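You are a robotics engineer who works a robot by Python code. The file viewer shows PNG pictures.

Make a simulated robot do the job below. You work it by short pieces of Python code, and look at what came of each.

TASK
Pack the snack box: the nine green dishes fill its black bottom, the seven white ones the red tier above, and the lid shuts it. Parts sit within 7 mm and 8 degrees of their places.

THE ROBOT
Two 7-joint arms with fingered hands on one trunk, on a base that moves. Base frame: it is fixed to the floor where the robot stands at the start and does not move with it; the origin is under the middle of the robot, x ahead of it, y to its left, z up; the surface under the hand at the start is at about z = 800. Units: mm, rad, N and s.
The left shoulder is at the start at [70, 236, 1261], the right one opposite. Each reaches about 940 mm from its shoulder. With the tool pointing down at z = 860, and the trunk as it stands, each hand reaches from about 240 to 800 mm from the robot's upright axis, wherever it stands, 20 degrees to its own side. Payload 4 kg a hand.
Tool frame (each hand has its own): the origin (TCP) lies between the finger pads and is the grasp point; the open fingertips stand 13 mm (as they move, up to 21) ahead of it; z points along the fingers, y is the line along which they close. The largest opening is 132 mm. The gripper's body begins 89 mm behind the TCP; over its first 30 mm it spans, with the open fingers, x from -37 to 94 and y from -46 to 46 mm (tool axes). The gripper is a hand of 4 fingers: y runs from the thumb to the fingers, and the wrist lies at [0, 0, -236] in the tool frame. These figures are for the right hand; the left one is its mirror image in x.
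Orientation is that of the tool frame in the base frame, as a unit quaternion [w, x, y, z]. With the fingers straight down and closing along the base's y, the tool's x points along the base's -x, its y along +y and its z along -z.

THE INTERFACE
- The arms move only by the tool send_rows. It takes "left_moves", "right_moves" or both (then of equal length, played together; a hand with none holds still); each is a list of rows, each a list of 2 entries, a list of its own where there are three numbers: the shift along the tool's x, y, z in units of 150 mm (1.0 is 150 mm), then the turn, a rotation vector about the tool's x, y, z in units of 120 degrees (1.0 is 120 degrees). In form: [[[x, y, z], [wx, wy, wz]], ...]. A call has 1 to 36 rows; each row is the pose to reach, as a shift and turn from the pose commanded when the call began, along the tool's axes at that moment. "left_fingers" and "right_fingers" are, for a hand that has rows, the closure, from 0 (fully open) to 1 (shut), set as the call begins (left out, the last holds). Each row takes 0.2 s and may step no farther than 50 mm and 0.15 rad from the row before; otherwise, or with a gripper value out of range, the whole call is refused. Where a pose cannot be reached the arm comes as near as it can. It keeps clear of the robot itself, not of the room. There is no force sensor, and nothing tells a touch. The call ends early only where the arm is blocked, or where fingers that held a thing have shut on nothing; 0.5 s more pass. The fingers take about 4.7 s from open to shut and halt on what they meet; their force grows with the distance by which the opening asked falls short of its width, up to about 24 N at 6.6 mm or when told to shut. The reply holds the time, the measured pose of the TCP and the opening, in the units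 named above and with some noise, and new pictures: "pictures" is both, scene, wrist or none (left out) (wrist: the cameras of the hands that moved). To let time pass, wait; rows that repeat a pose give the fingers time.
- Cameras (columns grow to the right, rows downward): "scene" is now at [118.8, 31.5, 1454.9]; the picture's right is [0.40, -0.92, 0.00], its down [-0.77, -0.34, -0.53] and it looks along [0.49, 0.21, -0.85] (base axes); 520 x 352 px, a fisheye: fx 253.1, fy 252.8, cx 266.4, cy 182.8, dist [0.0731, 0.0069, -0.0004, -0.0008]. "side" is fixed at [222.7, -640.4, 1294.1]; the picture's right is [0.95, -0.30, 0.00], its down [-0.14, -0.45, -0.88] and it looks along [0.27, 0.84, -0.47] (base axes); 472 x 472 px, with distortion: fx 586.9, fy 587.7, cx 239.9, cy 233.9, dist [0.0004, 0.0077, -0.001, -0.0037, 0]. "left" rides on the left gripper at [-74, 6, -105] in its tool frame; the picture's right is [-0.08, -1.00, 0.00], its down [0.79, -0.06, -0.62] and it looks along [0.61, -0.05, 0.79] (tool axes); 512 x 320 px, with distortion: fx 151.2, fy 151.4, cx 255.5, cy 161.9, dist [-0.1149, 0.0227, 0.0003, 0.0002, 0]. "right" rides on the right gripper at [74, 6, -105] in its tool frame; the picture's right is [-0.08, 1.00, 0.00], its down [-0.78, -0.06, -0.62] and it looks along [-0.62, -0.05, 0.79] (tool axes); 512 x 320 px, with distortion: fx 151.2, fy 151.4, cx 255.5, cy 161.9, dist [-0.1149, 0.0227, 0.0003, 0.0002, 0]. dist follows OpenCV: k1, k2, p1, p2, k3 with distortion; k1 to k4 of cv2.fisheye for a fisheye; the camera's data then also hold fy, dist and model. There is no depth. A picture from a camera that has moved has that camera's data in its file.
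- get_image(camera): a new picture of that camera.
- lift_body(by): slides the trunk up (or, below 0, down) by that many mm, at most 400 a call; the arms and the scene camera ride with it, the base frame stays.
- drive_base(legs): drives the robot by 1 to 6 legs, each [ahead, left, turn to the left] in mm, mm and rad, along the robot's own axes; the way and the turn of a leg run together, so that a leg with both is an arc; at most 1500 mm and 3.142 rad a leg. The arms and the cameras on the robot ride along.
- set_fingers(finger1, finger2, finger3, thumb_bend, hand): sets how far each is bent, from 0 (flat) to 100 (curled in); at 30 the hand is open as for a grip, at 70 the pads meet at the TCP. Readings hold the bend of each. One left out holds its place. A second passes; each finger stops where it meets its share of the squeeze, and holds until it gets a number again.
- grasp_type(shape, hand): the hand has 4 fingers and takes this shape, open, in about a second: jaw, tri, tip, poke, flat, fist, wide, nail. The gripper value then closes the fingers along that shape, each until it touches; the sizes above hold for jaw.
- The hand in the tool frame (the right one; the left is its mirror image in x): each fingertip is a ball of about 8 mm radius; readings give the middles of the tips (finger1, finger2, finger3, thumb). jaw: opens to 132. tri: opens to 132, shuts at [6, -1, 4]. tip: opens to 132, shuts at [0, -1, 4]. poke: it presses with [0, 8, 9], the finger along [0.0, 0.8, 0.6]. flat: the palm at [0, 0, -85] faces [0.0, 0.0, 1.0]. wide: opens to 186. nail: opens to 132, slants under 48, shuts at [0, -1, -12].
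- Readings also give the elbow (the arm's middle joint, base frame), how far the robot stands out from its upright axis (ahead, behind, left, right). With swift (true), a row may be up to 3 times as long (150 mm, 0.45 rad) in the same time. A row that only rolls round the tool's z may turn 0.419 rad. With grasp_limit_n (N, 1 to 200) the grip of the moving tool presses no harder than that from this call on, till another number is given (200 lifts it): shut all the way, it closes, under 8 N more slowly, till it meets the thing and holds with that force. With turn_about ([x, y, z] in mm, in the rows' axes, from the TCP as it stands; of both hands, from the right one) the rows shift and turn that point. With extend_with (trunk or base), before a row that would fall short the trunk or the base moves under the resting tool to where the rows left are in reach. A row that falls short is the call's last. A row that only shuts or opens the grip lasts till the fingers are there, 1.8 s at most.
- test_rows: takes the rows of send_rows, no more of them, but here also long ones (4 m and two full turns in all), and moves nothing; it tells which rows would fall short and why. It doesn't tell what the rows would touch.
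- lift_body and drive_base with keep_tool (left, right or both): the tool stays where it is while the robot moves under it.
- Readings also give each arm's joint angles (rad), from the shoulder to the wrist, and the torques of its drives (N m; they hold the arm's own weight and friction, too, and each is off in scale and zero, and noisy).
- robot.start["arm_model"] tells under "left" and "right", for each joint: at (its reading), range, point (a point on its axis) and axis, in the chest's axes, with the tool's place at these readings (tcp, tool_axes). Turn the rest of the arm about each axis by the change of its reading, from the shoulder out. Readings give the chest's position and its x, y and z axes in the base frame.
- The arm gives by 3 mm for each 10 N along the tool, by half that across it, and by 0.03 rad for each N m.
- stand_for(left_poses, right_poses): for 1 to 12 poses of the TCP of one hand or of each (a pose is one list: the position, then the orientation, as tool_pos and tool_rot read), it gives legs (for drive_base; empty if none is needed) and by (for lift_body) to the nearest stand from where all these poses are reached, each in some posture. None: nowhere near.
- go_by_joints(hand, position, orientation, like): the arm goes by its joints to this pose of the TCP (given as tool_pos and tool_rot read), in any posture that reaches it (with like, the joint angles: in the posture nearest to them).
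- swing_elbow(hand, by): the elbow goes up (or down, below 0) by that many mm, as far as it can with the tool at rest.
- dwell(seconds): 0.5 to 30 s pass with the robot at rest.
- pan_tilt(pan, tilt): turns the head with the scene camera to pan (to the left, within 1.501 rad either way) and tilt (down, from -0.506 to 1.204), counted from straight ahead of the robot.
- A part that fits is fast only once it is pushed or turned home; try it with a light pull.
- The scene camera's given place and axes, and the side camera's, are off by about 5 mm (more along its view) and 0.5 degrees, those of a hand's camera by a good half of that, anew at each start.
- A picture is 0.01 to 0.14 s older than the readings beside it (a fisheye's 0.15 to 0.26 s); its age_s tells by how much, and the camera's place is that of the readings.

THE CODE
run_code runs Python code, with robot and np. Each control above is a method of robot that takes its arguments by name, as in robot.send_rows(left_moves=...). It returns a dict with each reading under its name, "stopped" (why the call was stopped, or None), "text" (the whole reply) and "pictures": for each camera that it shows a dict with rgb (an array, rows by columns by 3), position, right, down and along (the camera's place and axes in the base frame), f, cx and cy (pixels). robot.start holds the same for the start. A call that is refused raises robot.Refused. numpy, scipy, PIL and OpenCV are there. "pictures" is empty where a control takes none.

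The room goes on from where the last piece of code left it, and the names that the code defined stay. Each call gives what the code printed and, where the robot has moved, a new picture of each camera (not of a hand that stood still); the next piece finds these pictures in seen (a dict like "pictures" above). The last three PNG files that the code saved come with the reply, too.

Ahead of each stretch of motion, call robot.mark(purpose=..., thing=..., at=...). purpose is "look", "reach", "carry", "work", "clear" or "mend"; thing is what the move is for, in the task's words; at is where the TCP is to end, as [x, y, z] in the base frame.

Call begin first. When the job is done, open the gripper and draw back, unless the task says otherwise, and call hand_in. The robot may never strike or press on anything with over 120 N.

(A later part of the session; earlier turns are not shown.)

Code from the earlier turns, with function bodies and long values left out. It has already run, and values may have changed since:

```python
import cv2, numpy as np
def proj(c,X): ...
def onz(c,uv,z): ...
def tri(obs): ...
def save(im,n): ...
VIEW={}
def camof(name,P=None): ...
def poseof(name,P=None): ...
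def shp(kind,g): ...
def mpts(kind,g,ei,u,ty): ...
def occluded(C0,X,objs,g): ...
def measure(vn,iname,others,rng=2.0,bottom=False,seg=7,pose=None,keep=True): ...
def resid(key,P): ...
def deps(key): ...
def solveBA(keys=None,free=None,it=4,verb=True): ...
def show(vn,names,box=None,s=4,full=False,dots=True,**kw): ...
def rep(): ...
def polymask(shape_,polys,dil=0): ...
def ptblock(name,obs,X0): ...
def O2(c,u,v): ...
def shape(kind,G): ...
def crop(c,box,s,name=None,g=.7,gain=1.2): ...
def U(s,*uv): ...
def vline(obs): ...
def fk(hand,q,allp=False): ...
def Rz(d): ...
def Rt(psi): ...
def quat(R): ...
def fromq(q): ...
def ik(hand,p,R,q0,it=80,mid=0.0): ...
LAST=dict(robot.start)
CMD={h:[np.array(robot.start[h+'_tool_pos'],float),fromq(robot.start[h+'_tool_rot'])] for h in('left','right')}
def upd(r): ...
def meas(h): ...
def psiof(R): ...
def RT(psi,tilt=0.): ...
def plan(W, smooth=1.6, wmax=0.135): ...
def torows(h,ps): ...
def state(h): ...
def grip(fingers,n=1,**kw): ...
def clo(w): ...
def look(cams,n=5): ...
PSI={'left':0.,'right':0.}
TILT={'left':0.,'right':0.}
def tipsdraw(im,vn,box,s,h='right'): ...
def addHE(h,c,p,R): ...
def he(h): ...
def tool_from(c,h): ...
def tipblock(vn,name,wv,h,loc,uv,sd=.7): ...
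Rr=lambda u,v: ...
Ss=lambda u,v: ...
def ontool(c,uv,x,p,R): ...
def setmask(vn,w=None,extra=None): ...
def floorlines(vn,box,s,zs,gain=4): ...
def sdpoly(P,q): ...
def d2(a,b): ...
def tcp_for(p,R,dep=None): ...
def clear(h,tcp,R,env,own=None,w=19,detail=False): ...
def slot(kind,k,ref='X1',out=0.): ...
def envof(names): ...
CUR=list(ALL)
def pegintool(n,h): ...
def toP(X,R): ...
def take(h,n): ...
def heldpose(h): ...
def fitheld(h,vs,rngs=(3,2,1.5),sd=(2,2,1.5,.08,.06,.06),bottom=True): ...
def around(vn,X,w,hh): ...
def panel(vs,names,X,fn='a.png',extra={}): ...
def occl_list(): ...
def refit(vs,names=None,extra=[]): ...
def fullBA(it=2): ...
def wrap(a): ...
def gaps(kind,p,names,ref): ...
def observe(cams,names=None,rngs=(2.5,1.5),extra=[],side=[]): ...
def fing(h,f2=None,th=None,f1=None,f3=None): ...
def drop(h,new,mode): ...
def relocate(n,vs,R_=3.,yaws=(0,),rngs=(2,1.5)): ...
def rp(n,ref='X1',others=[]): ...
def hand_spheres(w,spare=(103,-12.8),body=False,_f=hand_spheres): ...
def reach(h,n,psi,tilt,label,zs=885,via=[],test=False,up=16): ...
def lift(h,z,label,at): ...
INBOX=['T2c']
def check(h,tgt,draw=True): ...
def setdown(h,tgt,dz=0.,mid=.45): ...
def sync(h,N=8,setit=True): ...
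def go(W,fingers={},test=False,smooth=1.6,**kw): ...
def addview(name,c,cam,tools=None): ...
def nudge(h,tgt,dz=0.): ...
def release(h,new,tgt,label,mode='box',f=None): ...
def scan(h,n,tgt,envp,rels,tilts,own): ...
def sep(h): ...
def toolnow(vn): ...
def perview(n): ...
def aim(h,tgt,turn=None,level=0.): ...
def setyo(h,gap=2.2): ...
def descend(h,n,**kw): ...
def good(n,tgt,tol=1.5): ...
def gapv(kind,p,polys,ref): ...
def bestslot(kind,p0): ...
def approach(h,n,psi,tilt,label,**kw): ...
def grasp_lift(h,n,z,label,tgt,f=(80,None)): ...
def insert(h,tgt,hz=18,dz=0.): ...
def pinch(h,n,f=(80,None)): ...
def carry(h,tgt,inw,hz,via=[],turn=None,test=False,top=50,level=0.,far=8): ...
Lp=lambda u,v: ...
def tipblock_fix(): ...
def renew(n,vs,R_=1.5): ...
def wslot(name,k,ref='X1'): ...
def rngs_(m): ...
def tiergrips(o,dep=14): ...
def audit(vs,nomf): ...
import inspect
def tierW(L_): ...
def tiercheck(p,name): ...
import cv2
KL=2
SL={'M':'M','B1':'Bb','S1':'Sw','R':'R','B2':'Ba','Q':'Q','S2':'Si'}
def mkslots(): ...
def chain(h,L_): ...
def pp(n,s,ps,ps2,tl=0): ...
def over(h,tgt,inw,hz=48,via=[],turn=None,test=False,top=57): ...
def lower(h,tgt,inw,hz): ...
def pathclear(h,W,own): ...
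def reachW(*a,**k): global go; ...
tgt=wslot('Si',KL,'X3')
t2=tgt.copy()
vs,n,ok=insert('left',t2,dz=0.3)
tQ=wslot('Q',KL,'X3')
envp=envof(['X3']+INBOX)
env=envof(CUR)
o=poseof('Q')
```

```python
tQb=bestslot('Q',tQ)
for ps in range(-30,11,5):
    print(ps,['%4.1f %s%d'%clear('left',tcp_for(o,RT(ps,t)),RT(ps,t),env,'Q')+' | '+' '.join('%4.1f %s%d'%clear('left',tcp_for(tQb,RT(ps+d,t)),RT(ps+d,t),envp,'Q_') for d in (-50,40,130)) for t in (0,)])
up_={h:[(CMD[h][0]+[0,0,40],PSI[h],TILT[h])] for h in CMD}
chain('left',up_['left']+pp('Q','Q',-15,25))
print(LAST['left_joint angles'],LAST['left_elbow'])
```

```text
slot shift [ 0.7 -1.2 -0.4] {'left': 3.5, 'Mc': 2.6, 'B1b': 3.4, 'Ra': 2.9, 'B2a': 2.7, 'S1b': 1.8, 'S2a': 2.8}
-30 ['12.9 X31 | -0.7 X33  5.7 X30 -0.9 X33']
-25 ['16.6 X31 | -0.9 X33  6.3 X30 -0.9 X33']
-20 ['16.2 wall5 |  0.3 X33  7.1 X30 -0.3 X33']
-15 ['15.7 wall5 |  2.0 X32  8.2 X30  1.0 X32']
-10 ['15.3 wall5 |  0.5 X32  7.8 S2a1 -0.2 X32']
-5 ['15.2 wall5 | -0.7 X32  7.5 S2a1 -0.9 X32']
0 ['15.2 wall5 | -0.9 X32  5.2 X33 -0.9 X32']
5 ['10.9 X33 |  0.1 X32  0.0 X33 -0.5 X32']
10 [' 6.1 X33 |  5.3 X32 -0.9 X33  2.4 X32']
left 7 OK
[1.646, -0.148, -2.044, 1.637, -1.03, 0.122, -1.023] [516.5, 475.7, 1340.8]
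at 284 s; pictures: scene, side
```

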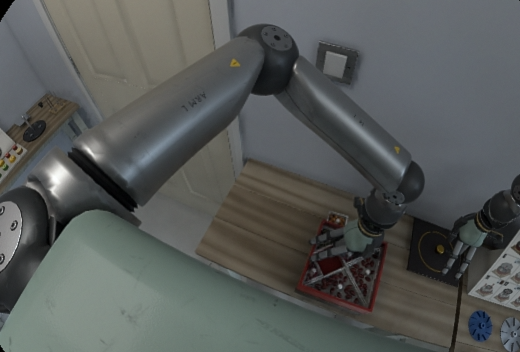

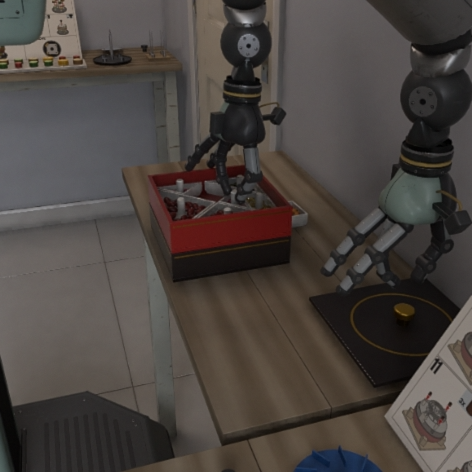

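```python
DEP=4.0
W_=reachW('left','Q',-14,0,'x',zs=933);print([(w[0].round(),w[1:]) for w in W_['left']])
m=pathclear('left',W_['left'],'Q')
if m>6:
    ok=approach('left','Q',-14,0,'white square dish',zs=933);print(ok)
    vs=observe(['scene','side']);renew('S2a',vs+['left149'])
    save(show(vs[0],['X3']+INBOX,box=(285,205,405,320),s=8),'a.png')
```

```text
16 rows every row is in reach
[(array([486., 213., 913.]), (np.float64(19.082693772223696), np.float64(5.5), 9)), (array([486., 213., 927.]), (np.float64(19.082693772223696), np.float64(5.5), 20)), (array([594., 260., 933.]), (-14, 0, 38)), (array([599., 263., 857.]), (-14, 0, 16)), (array([599., 263., 837.]), (-14, 0, 8))]
4X32 11X32 21Ra1 22Ra1 20X31 16X31 23wall5 18wall5 17wall5 17wall5 16wall5 16wall5 16wall5 16wall5 16wall5 16wall5
left t 286.9 pos [600.7 262.3 858.4] err [ 1.4 -1.   1.4] rot err [ 0.01  0.11 -0.01] grip 108.9 q [ 1.64 -0.13 -2.24  1.39 -0.91  0.18 -1.82] stopped None
left150 tool [599.8 262.3 857.3] err [ 0.5 -1.   0.3] [ 0.1   0.13 -0.07] view [-1.08  0.53  1.48] [-0.05 -0.08  0.  ]
[599.29 263.3  822.66  -0.7 ] [ 0.6  0.9 20.9]
left t 288.0 pos [599.  263.8 836.7] err [ 0.2 -0.5  0. ] rot err [ 0.13  0.1  -0.01] grip 108.9 q [ 1.57 -0.12 -2.21  1.35 -0.94  0.13 -1.87] stopped None
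left151 tool [598.3 264.4 836.4] err [-0.5  0.1 -0.2] [0.03 0.08 0.  ] view [-0.75 -0.86  0.2 ] [-0.09  0.01  0.07]
 peg [-1.2 -0.9  0.1] [[-0.7, 20.4, 4.7], [-0.1, -17.3, 4.8]]
True
S2b [486.1 213.7 881. ] [0.2 0.  0. ] {'Mc': 4.7, 'B1b': 1.6, 'Ra': 0.6, 'B2a': 2.7}
at 288 s; pictures: scene, left, side, b.png, a.png
```

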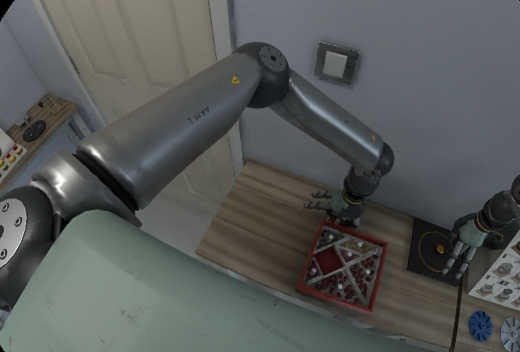

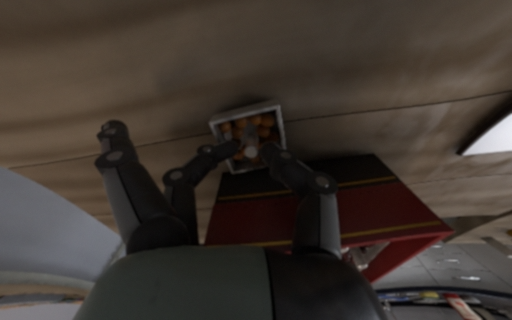

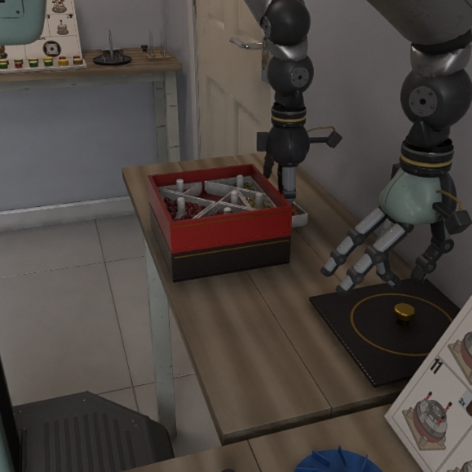

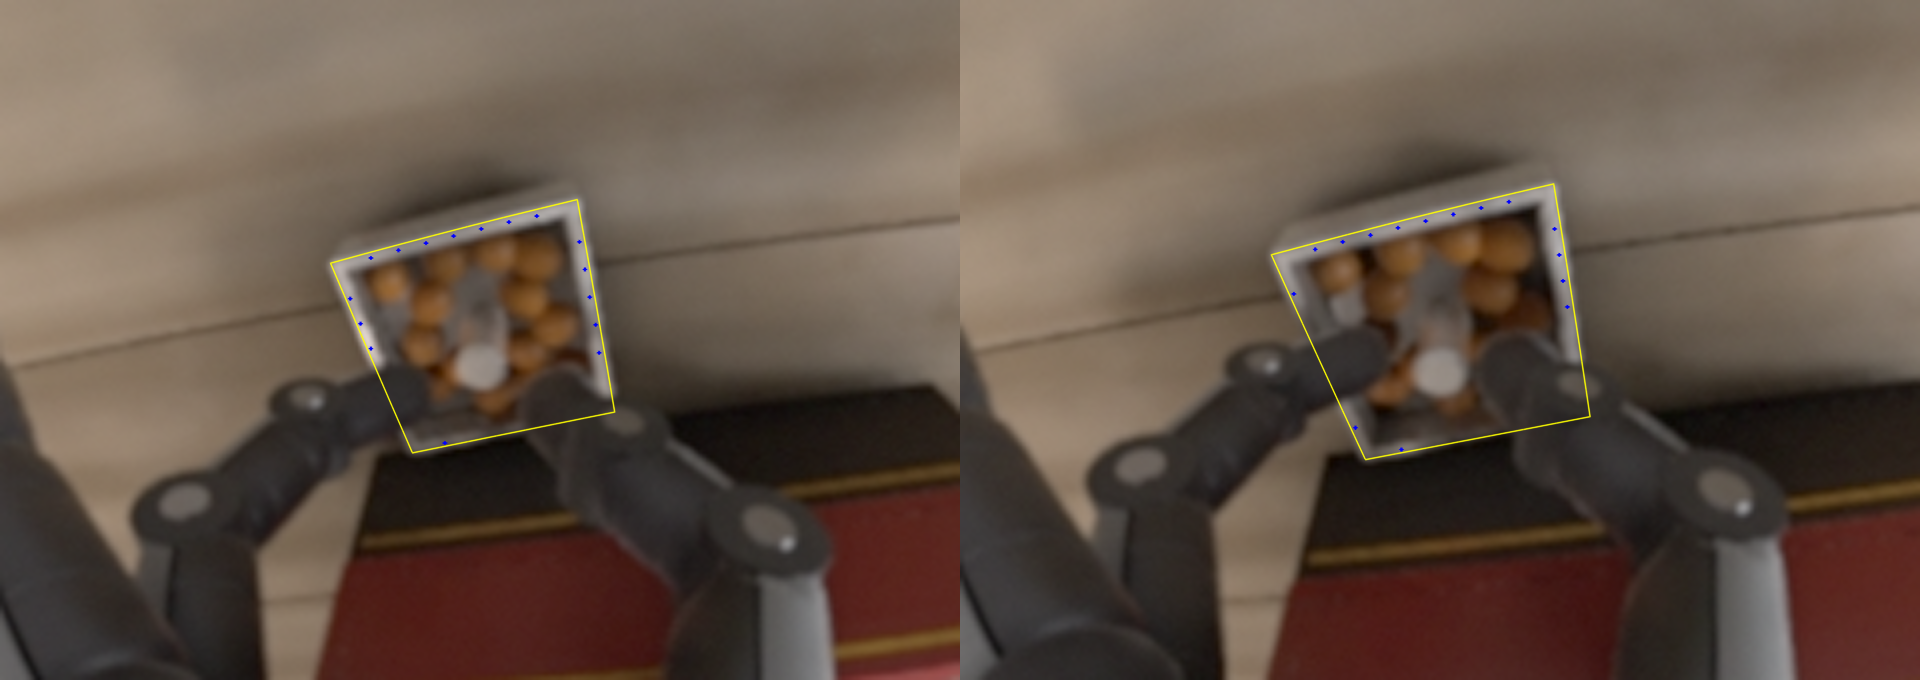

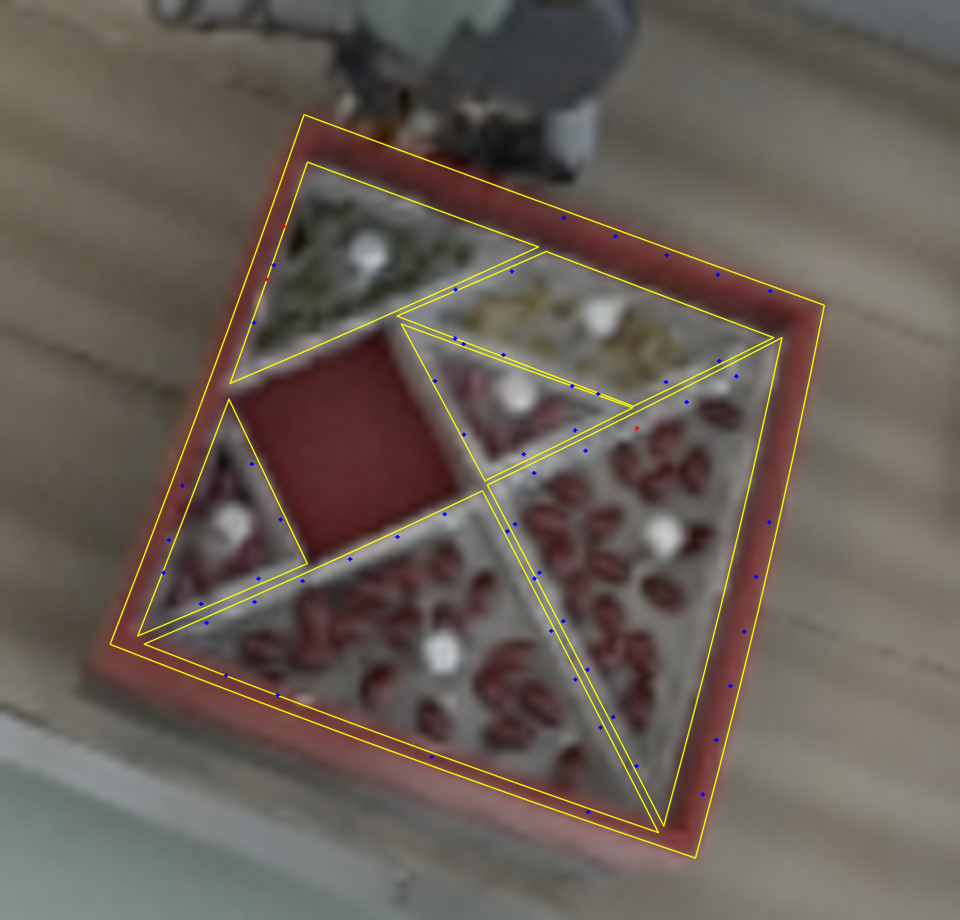

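```python
tgt=wslot('Q',KL,'X3');tgt[3]-=np.pi/2;tgt[:2]+=[1.1,-1.7];print(gaps('Q',tgt,INBOX,'X3'))
print(grasp_lift('left','Q',948,'white square dish',tgt,f=(80,68.2)))
```

```text
{'left': 4.0, 'Mc': 2.8, 'B1b': 2.5, 'Ra': 2.5, 'B2a': 2.7, 'S1b': 2.3, 'S2b': 2.2}
fingers [0.0, 69.0, 0.0, 67.0] [[-22.6, 104.1, -12.9], [-0.1, 11.5, 2.7], [23.2, 103.1, -13.4], [-0.3, -12.0, 2.9]] pos [599.0, 263.5, 836.6] None
left153 tool [597.7 263.9 836.3] err [-1.1 -0.4 -0.4] [0.06 0.09 0.12] view [-0.29 -0.39  0.65] [-0.13  0.01 -0.05]
 sep 23.5
held Q@153 [598.6 263.1 823.4] [-41.    1.3   0.3] change [-1.4 -3.3  0.8] [-0.7  1.3  0.3] sd [0.12 0.09 0.21] [0.3 0.6 0.3] peg [-1.3 -0.8 -0.8] [18, 3]
left t 291.1 pos [598.6 264.4 947.5] err [-0.2  0.1 -0.5] rot err [ 0.01  0.11 -0.01] grip 105.4 q [ 1.78 -0.05 -2.07  1.53 -1.07  0.22 -1.8 ] stopped None
left154 tool [597.8 263.9 947.3] err [-1.1 -0.4 -0.7] [-0.13  0.04  0.16] view [0.39 0.51 0.95] [ 0.04  0.14 -0.  ]
[[-0.1, 11.5, 2.7], [-0.3, -12.0, 2.9]]
held Q@154 [598.7 263.1 934.4] [-40.9   0.7   0.3] change [-0. -0.  0.] [ 0.  -0.4  0.1] sd [0.09 0.09 0.14] [0.3 0.4 0.3] peg [-1.2 -0.7 -0.9] [18, 13]
 sep 23.5
True
at 291 s; pictures: scene, left, side, a.png
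```

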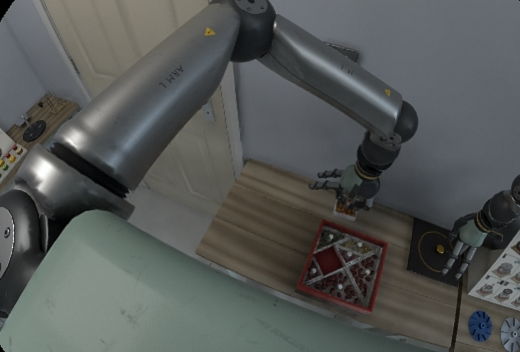

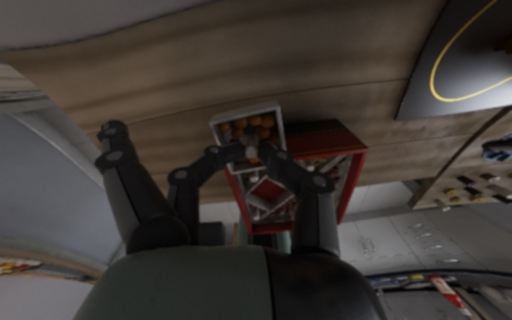

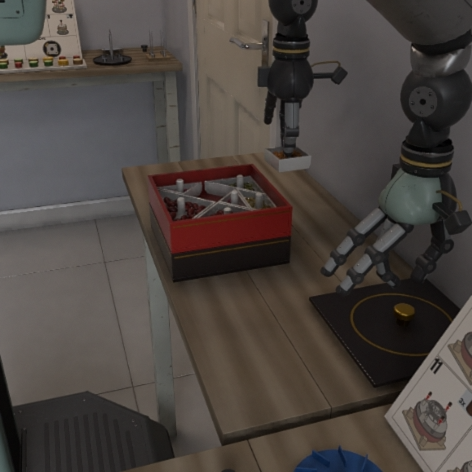

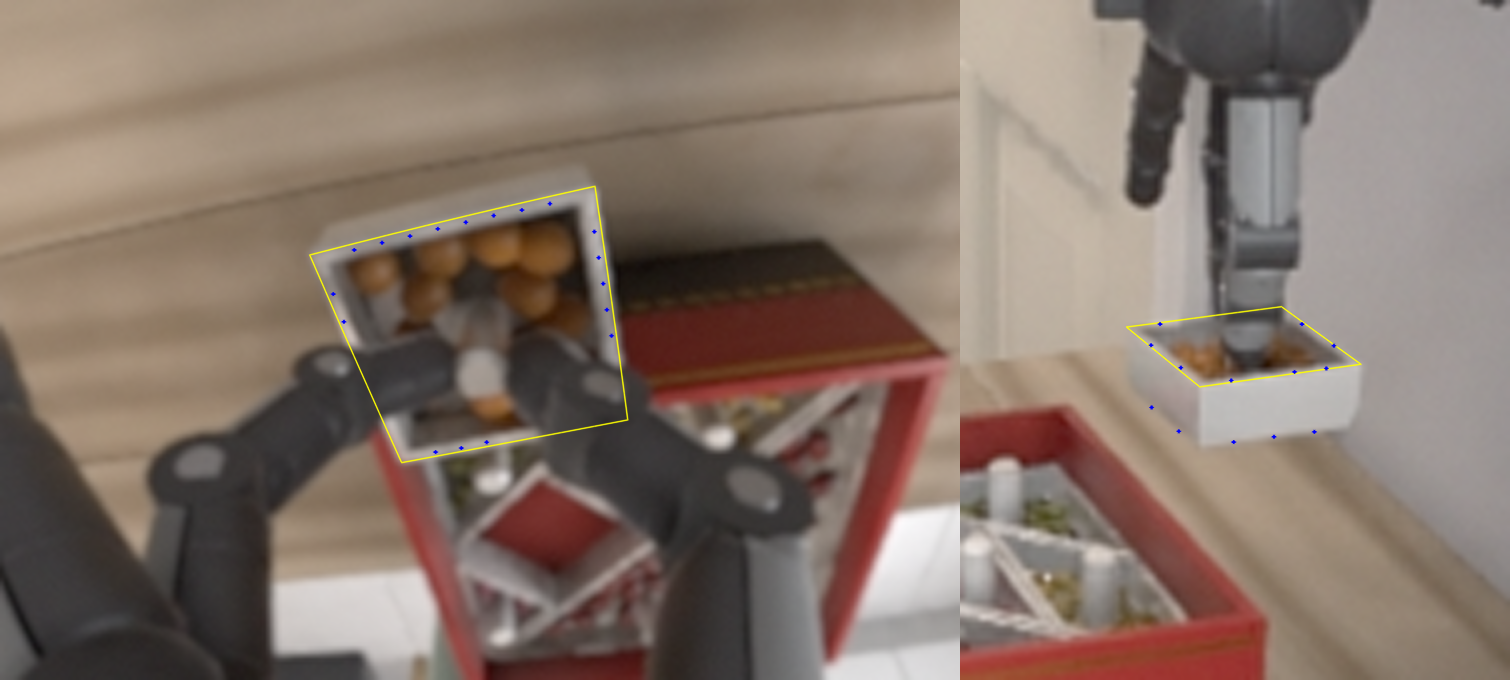

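```python
vs,n=carry('left',tgt,(0,-0.8),28,top=49,far=5)
```

```text
left t 293.4 pos [455.  259.3 921.4] err [-0.   1.4 -0.5] rot err [ 0.14 -0.08 -0.06] grip 105.4 q [ 1.63 -0.04 -1.93  1.9  -1.21 -0.07 -0.74] stopped None
left155 tool [454.1 258.5 921.8] err [-0.9  0.6 -0. ] [ 0.18 -0.12  0.04] view [-1.28 -0.17 -1.27] [ 0.04  0.06 -0.23]
held Q@155 [454.5 258.6 907.7] [-0.1  0.2  1.1] change [-0.9  0.1 -1.3] [ 0.  -0.4  0.4] sd [0.1  0.09 0.16] [0.3 0.5 0.4] peg [-0.6 -0.2  0.4] [18, 13]
 off [-1.6 -0.1 26.7] -0.1 {'left': 4.0, 'Mc': 4.2, 'B1b': 3.8, 'Ra': 4.4, 'B2a': 1.4, 'S1b': 1.0, 'S2b': 3.4} [[-0.1, 11.5, 2.7], [-0.3, -12.0, 2.9]] [0.0, 69.0, 0.0, 67.0]
at 293 s; pictures: scene, left, side, a.png
```

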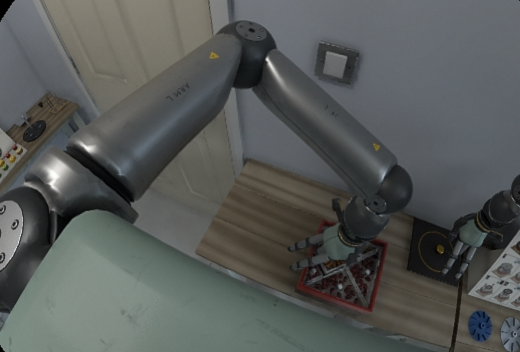

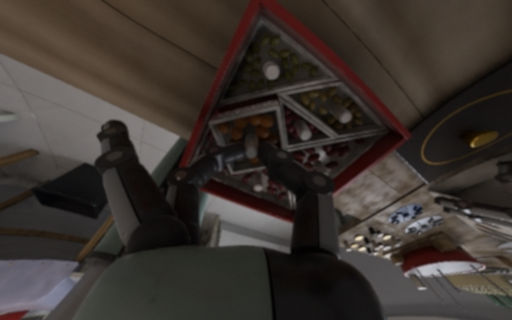

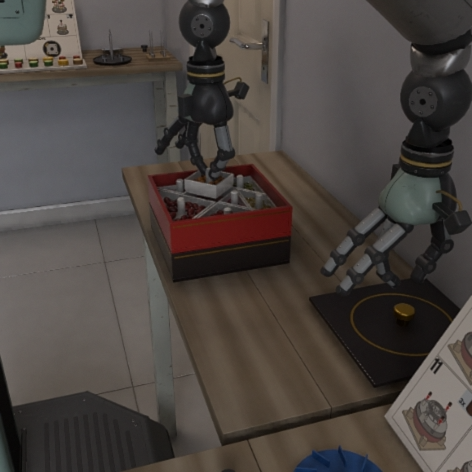

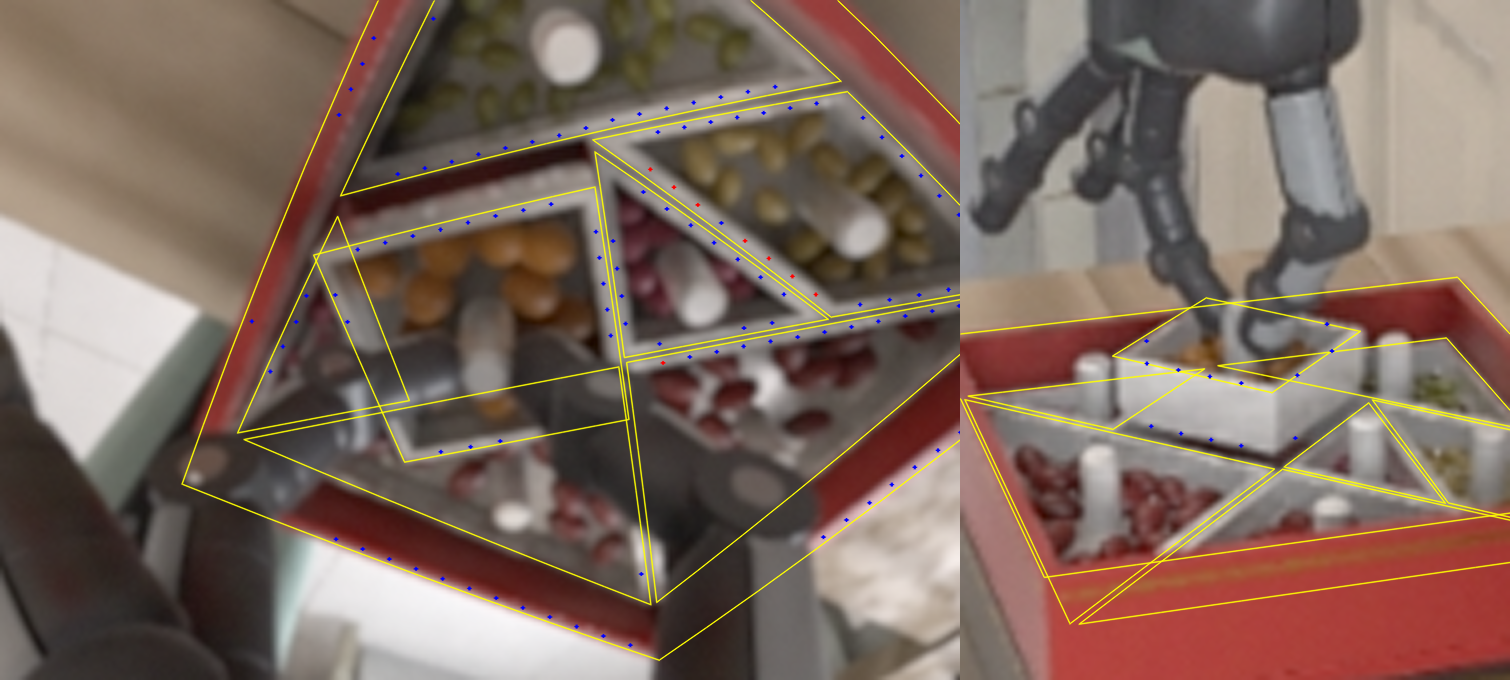

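```python
vs,n,ok=insert('left',tgt,dz=0.2);print(ok)
```

```text
left t 294.5 pos [457.4 258.2 912.8] err [ 0.5  0.2 -0.4] rot err [ 0.14 -0.08 -0.14] grip 105.4 q [ 1.61 -0.05 -1.95  1.88 -1.2  -0.08 -0.76] stopped None
left156 tool [456.5 257.5 914.4] err [-0.4 -0.6  1.3] [ 0.3  -0.07 -0.03] view [-0.38  0.97  0.12] [ 0.1  -0.02 -0.28]
held Q@156 [457.3 257.4 900.5] [0.1 0.3 0.8] change [ 0.4 -0.2  0.2] [ 0.2 -0.1 -0.3] sd [0.11 0.11 0.18] [0.3 0.5 0.3] peg [-0.9 -0.6  0.2] [18, 8]
 off [ 1.2 -1.4 19.5] 0.1 {'left': 5.3, 'Mc': 3.1, 'B1b': 1.6, 'Ra': 1.5, 'B2a': 2.5, 'S1b': 3.6, 'S2b': 0.2} [[-0.1, 11.5, 2.7], [-0.3, -12.0, 2.9]] [0.0, 69.0, 0.0, 67.0]
left t 295.8 pos [456.1 259.3 894.9] err [-0.1  0.4  1.1] rot err [ 0.14 -0.08 -0.05] grip 105.4 q [ 1.58 -0.05 -1.98  1.86 -1.18 -0.11 -0.78] stopped None
left157 tool [455.5 259.  894.8] err [-0.7  0.   1. ] [ 0.37 -0.18 -0.08] view [-0.94  0.53 -0.8 ] [ 0.21 -0.02 -0.13]
held Q@157 [456.2 259.2 880.8] [-0.   0.2 -0.5] change [-0.2  0.3 -0.2] [ 0.  -0.2 -1.1] sd [0.13 0.14 0.3 ] [0.4 0.7 0.6] peg [-0.6 -0.1  0.3] [14, 4]
 off [-0.   0.4 -0.3] 0.0 {'left': 3.5, 'Mc': 2.4, 'B1b': 2.8, 'Ra': 2.5, 'B2a': 3.1, 'S1b': 1.9, 'S2b': 2.3} [[-0.1, 11.5, 2.7], [-0.3, -12.0, 2.9]] [0.0, 69.0, 0.0, 67.0]
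True
at 296 s; pictures: scene, left, side, a.png
```

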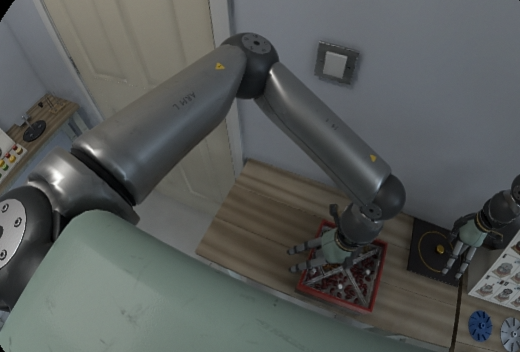

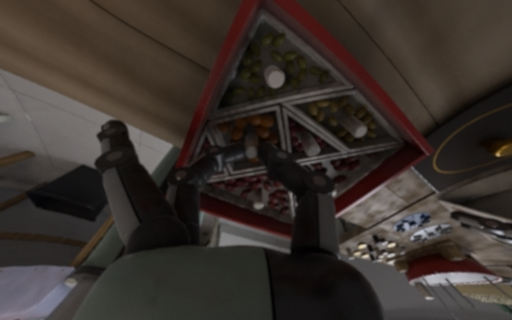

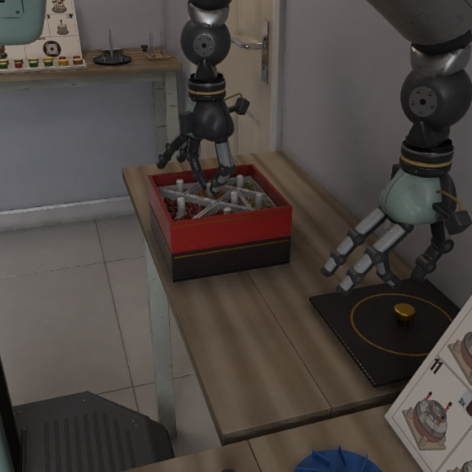

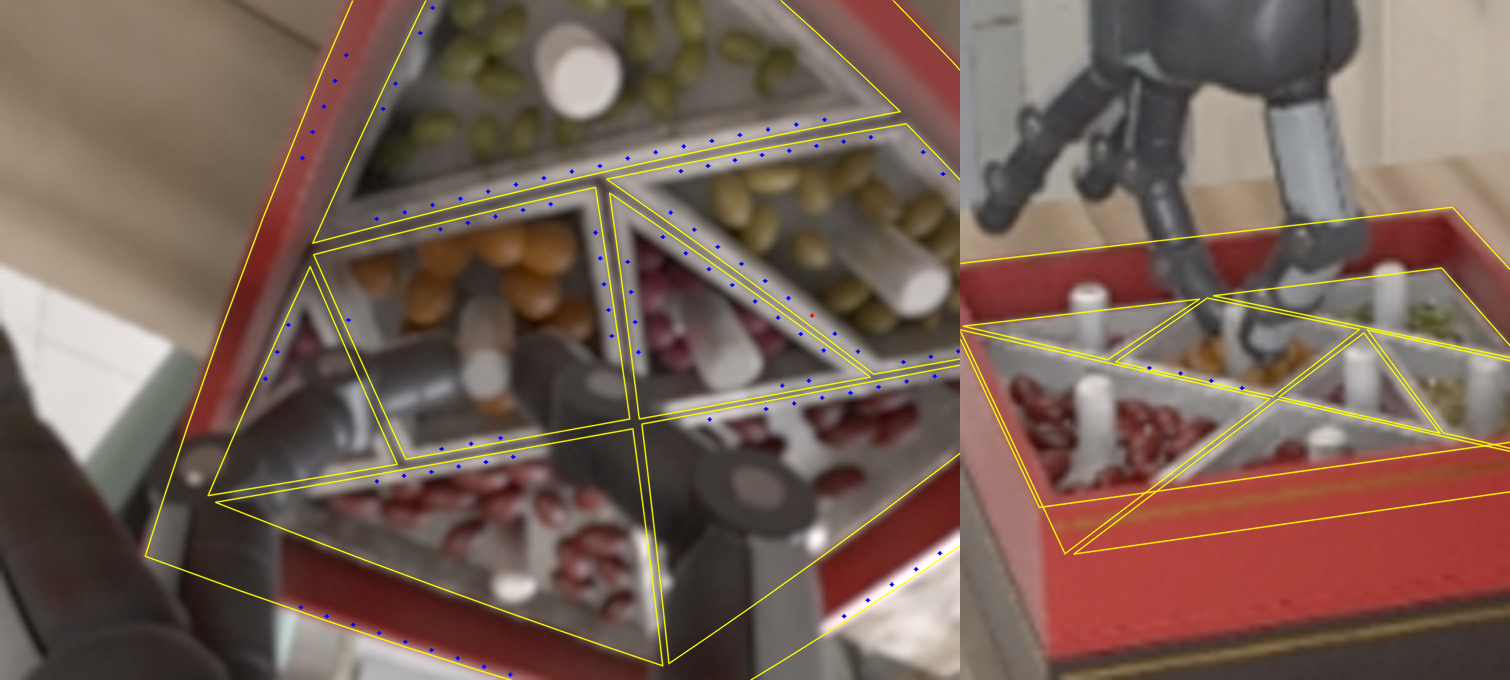

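```python
vs0=release('left','Qa',tgt,'white square dish',mode='tier',f=(64,66.0))
robot.mark(purpose='clear',thing='white square dish',at=[430,455,935])
c=CMD['left'][0];ps=PSI['left']
W_={'left':[(c+[0,0,15],ps,0,7),(c+[0,0,40],ps,0,18),(np.array([430,455,935.]),ps,0,34)]}
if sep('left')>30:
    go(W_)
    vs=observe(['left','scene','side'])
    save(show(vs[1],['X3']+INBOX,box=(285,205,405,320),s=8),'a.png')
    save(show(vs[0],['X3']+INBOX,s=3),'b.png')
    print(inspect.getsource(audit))
```

```text
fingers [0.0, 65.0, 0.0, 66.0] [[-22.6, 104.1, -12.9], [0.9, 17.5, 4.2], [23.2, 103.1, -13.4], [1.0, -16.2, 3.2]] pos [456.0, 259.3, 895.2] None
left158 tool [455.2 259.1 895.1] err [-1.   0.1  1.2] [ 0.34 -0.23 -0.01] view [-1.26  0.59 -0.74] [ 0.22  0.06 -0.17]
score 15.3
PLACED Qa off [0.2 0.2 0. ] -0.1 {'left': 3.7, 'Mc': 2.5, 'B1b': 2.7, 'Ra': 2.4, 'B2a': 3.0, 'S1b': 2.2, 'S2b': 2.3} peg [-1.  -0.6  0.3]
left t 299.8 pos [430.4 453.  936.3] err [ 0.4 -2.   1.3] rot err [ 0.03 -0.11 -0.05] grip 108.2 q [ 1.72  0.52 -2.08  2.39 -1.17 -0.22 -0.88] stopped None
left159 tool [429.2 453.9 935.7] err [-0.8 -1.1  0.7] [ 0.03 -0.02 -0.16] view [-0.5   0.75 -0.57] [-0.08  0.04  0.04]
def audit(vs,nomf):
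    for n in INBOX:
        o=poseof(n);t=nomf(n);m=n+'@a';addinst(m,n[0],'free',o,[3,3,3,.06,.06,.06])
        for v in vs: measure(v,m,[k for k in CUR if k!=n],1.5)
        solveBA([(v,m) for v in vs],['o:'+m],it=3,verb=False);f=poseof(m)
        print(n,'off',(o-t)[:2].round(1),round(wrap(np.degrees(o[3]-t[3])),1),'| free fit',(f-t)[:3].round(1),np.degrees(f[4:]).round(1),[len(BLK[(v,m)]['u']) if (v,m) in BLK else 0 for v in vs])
at 300 s; pictures: scene, left, side, a.png, b.png
```

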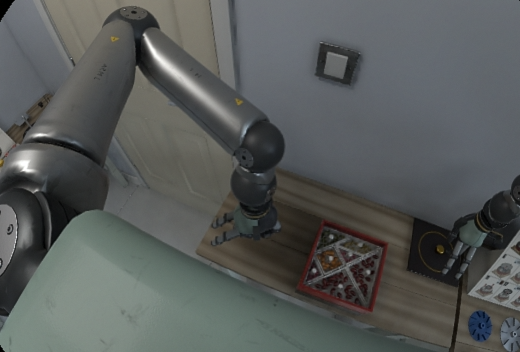

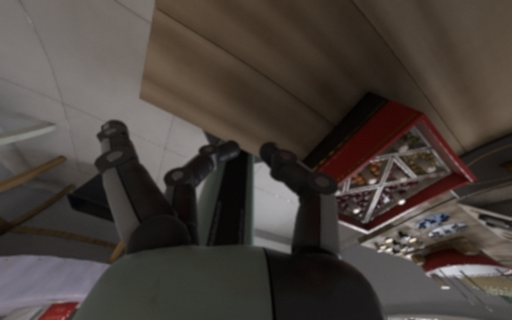

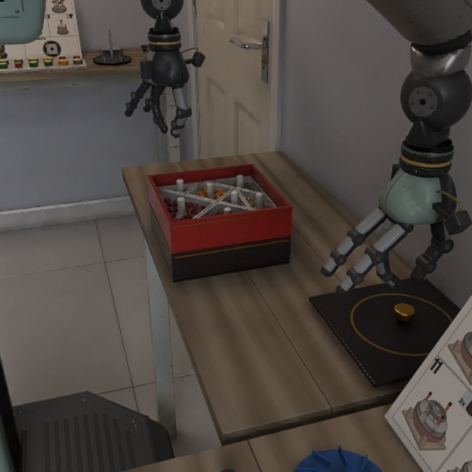

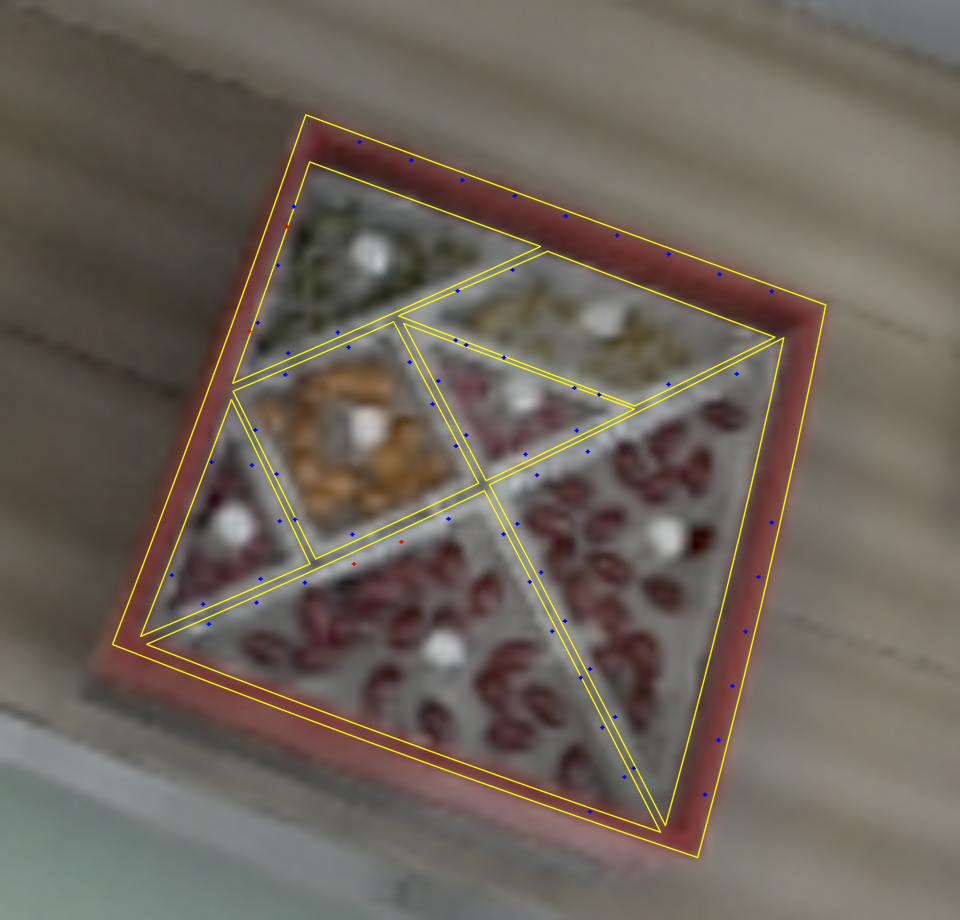

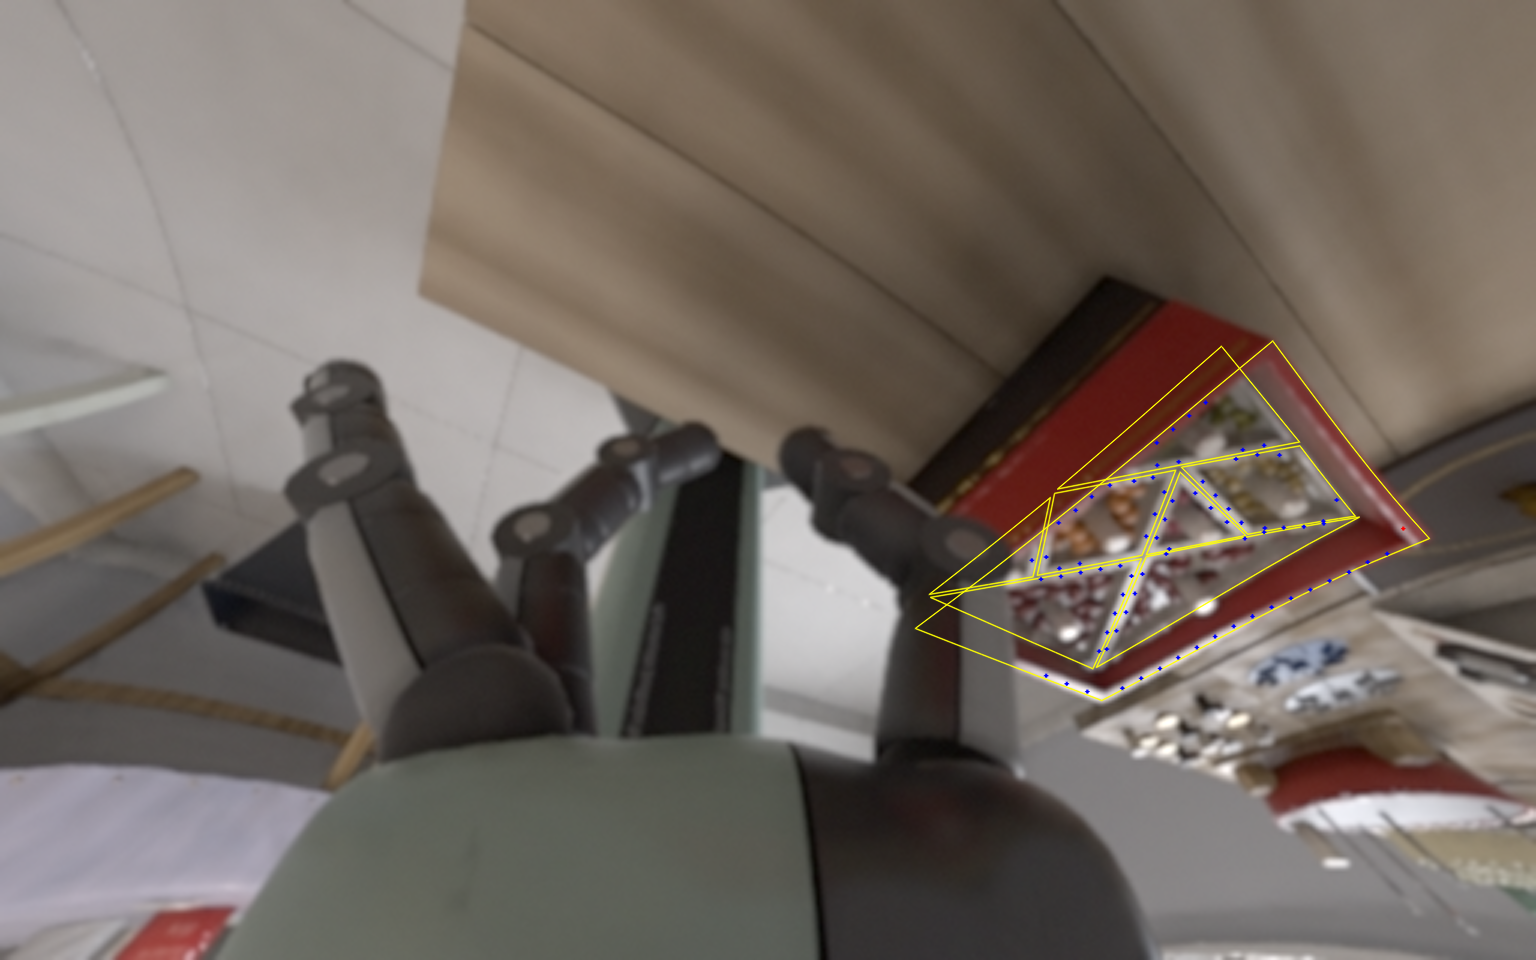

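```python
def nomf(n):
    k=n[:2] if n[1].isdigit() else n[0];t=wslot(SL[k],KL,'X3')
    if k=='Q': t[3]-=np.pi/2
    return t
audit(['left158','left159','scene159','side159','right140'],nomf)
v=VIEW['right141'];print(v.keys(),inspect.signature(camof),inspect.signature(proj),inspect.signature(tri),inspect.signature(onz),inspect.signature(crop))
c=camof('right141');print({k:(np.shape(x)) for k,x in c.items()})
vs=observe(['right','side','scene'])
K=np.array([630,-91.7,820.])
ims=[]
for vn in ['side133','right122','right119','left147','left154',vs[0]]:
    c=camof(vn);u=proj(c,K[None])[0];im=VIEW[vn]['c']['rgb'] if 'rgb' in VIEW[vn]['c'] else VIEW[vn]['im']
    t=cv2.getRectSubPix(im.astype(np.float32),(50,50),(float(u[0]),float(u[1])))
    ims.append(cv2.resize(np.clip((t/255)**.65*290,0,255),None,fx=10,fy=10,interpolation=cv2.INTER_CUBIC).clip(0,255).astype(np.uint8))
save(np.vstack([np.hstack(ims[:3]),np.hstack(ims[3:])]),'a.png')
```

```text
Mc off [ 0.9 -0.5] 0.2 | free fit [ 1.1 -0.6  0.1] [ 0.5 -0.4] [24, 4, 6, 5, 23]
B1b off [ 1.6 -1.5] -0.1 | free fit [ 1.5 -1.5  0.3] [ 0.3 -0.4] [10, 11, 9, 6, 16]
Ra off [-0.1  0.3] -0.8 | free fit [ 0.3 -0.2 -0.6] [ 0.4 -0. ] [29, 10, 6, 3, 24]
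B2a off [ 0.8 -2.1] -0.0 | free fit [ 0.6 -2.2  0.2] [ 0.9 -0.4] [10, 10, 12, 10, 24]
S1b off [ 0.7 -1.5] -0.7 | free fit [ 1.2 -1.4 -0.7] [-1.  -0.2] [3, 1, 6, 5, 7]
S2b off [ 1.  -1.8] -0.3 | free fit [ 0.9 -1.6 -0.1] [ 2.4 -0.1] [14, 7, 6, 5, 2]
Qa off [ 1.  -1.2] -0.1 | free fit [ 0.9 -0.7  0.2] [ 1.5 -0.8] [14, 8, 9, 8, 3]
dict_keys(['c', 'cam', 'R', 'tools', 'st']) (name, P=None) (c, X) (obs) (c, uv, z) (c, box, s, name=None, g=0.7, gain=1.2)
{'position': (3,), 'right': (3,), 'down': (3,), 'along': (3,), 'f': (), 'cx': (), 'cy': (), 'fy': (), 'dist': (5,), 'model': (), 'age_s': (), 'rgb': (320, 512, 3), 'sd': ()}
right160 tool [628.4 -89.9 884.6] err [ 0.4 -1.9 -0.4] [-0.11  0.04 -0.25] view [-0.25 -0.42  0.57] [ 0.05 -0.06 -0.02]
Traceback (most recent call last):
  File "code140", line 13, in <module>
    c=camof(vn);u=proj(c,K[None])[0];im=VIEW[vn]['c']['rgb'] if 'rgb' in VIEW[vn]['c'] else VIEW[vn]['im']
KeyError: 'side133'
at 300 s; pictures: none, as the robot has not moved
```

```python
ims=[]
for vn in ['side134','right122','right119','left147','left154',vs[0]]:
    c=camof(vn);u=proj(c,K[None])[0];im=c['rgb']
    t=cv2.getRectSubPix(im.astype(np.float32),(50,50),(float(u[0]),float(u[1])))
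    ims.append(cv2.resize(np.clip((t/255)**.65*290,0,255),None,fx=10,fy=10,interpolation=cv2.INTER_CUBIC).clip(0,255).astype(np.uint8))
    print(vn,u.round(1),c['position'].round(),np.linalg.norm(c['position']-K).round())
save(np.vstack([np.hstack(ims[:3]),np.hstack(ims[3:])]),'a.png')
```

```text
side134 [402.8 317. ] [ 225. -638. 1289.] 826.0
right122 [ 70.1 147.4] [437. 174. 993.] 371.0
right119 [ 84.1 136. ] [ 434.  171. 1023.] 385.0
left147 [477.5 110.7] [ 565.  243. 1016.] 393.0
left154 [525.5  38.4] [ 671.  248. 1055.] 415.0
right160 [252.7 122.5] [ 621. -165.  991.] 187.0
at 300 s; pictures: a.png
```

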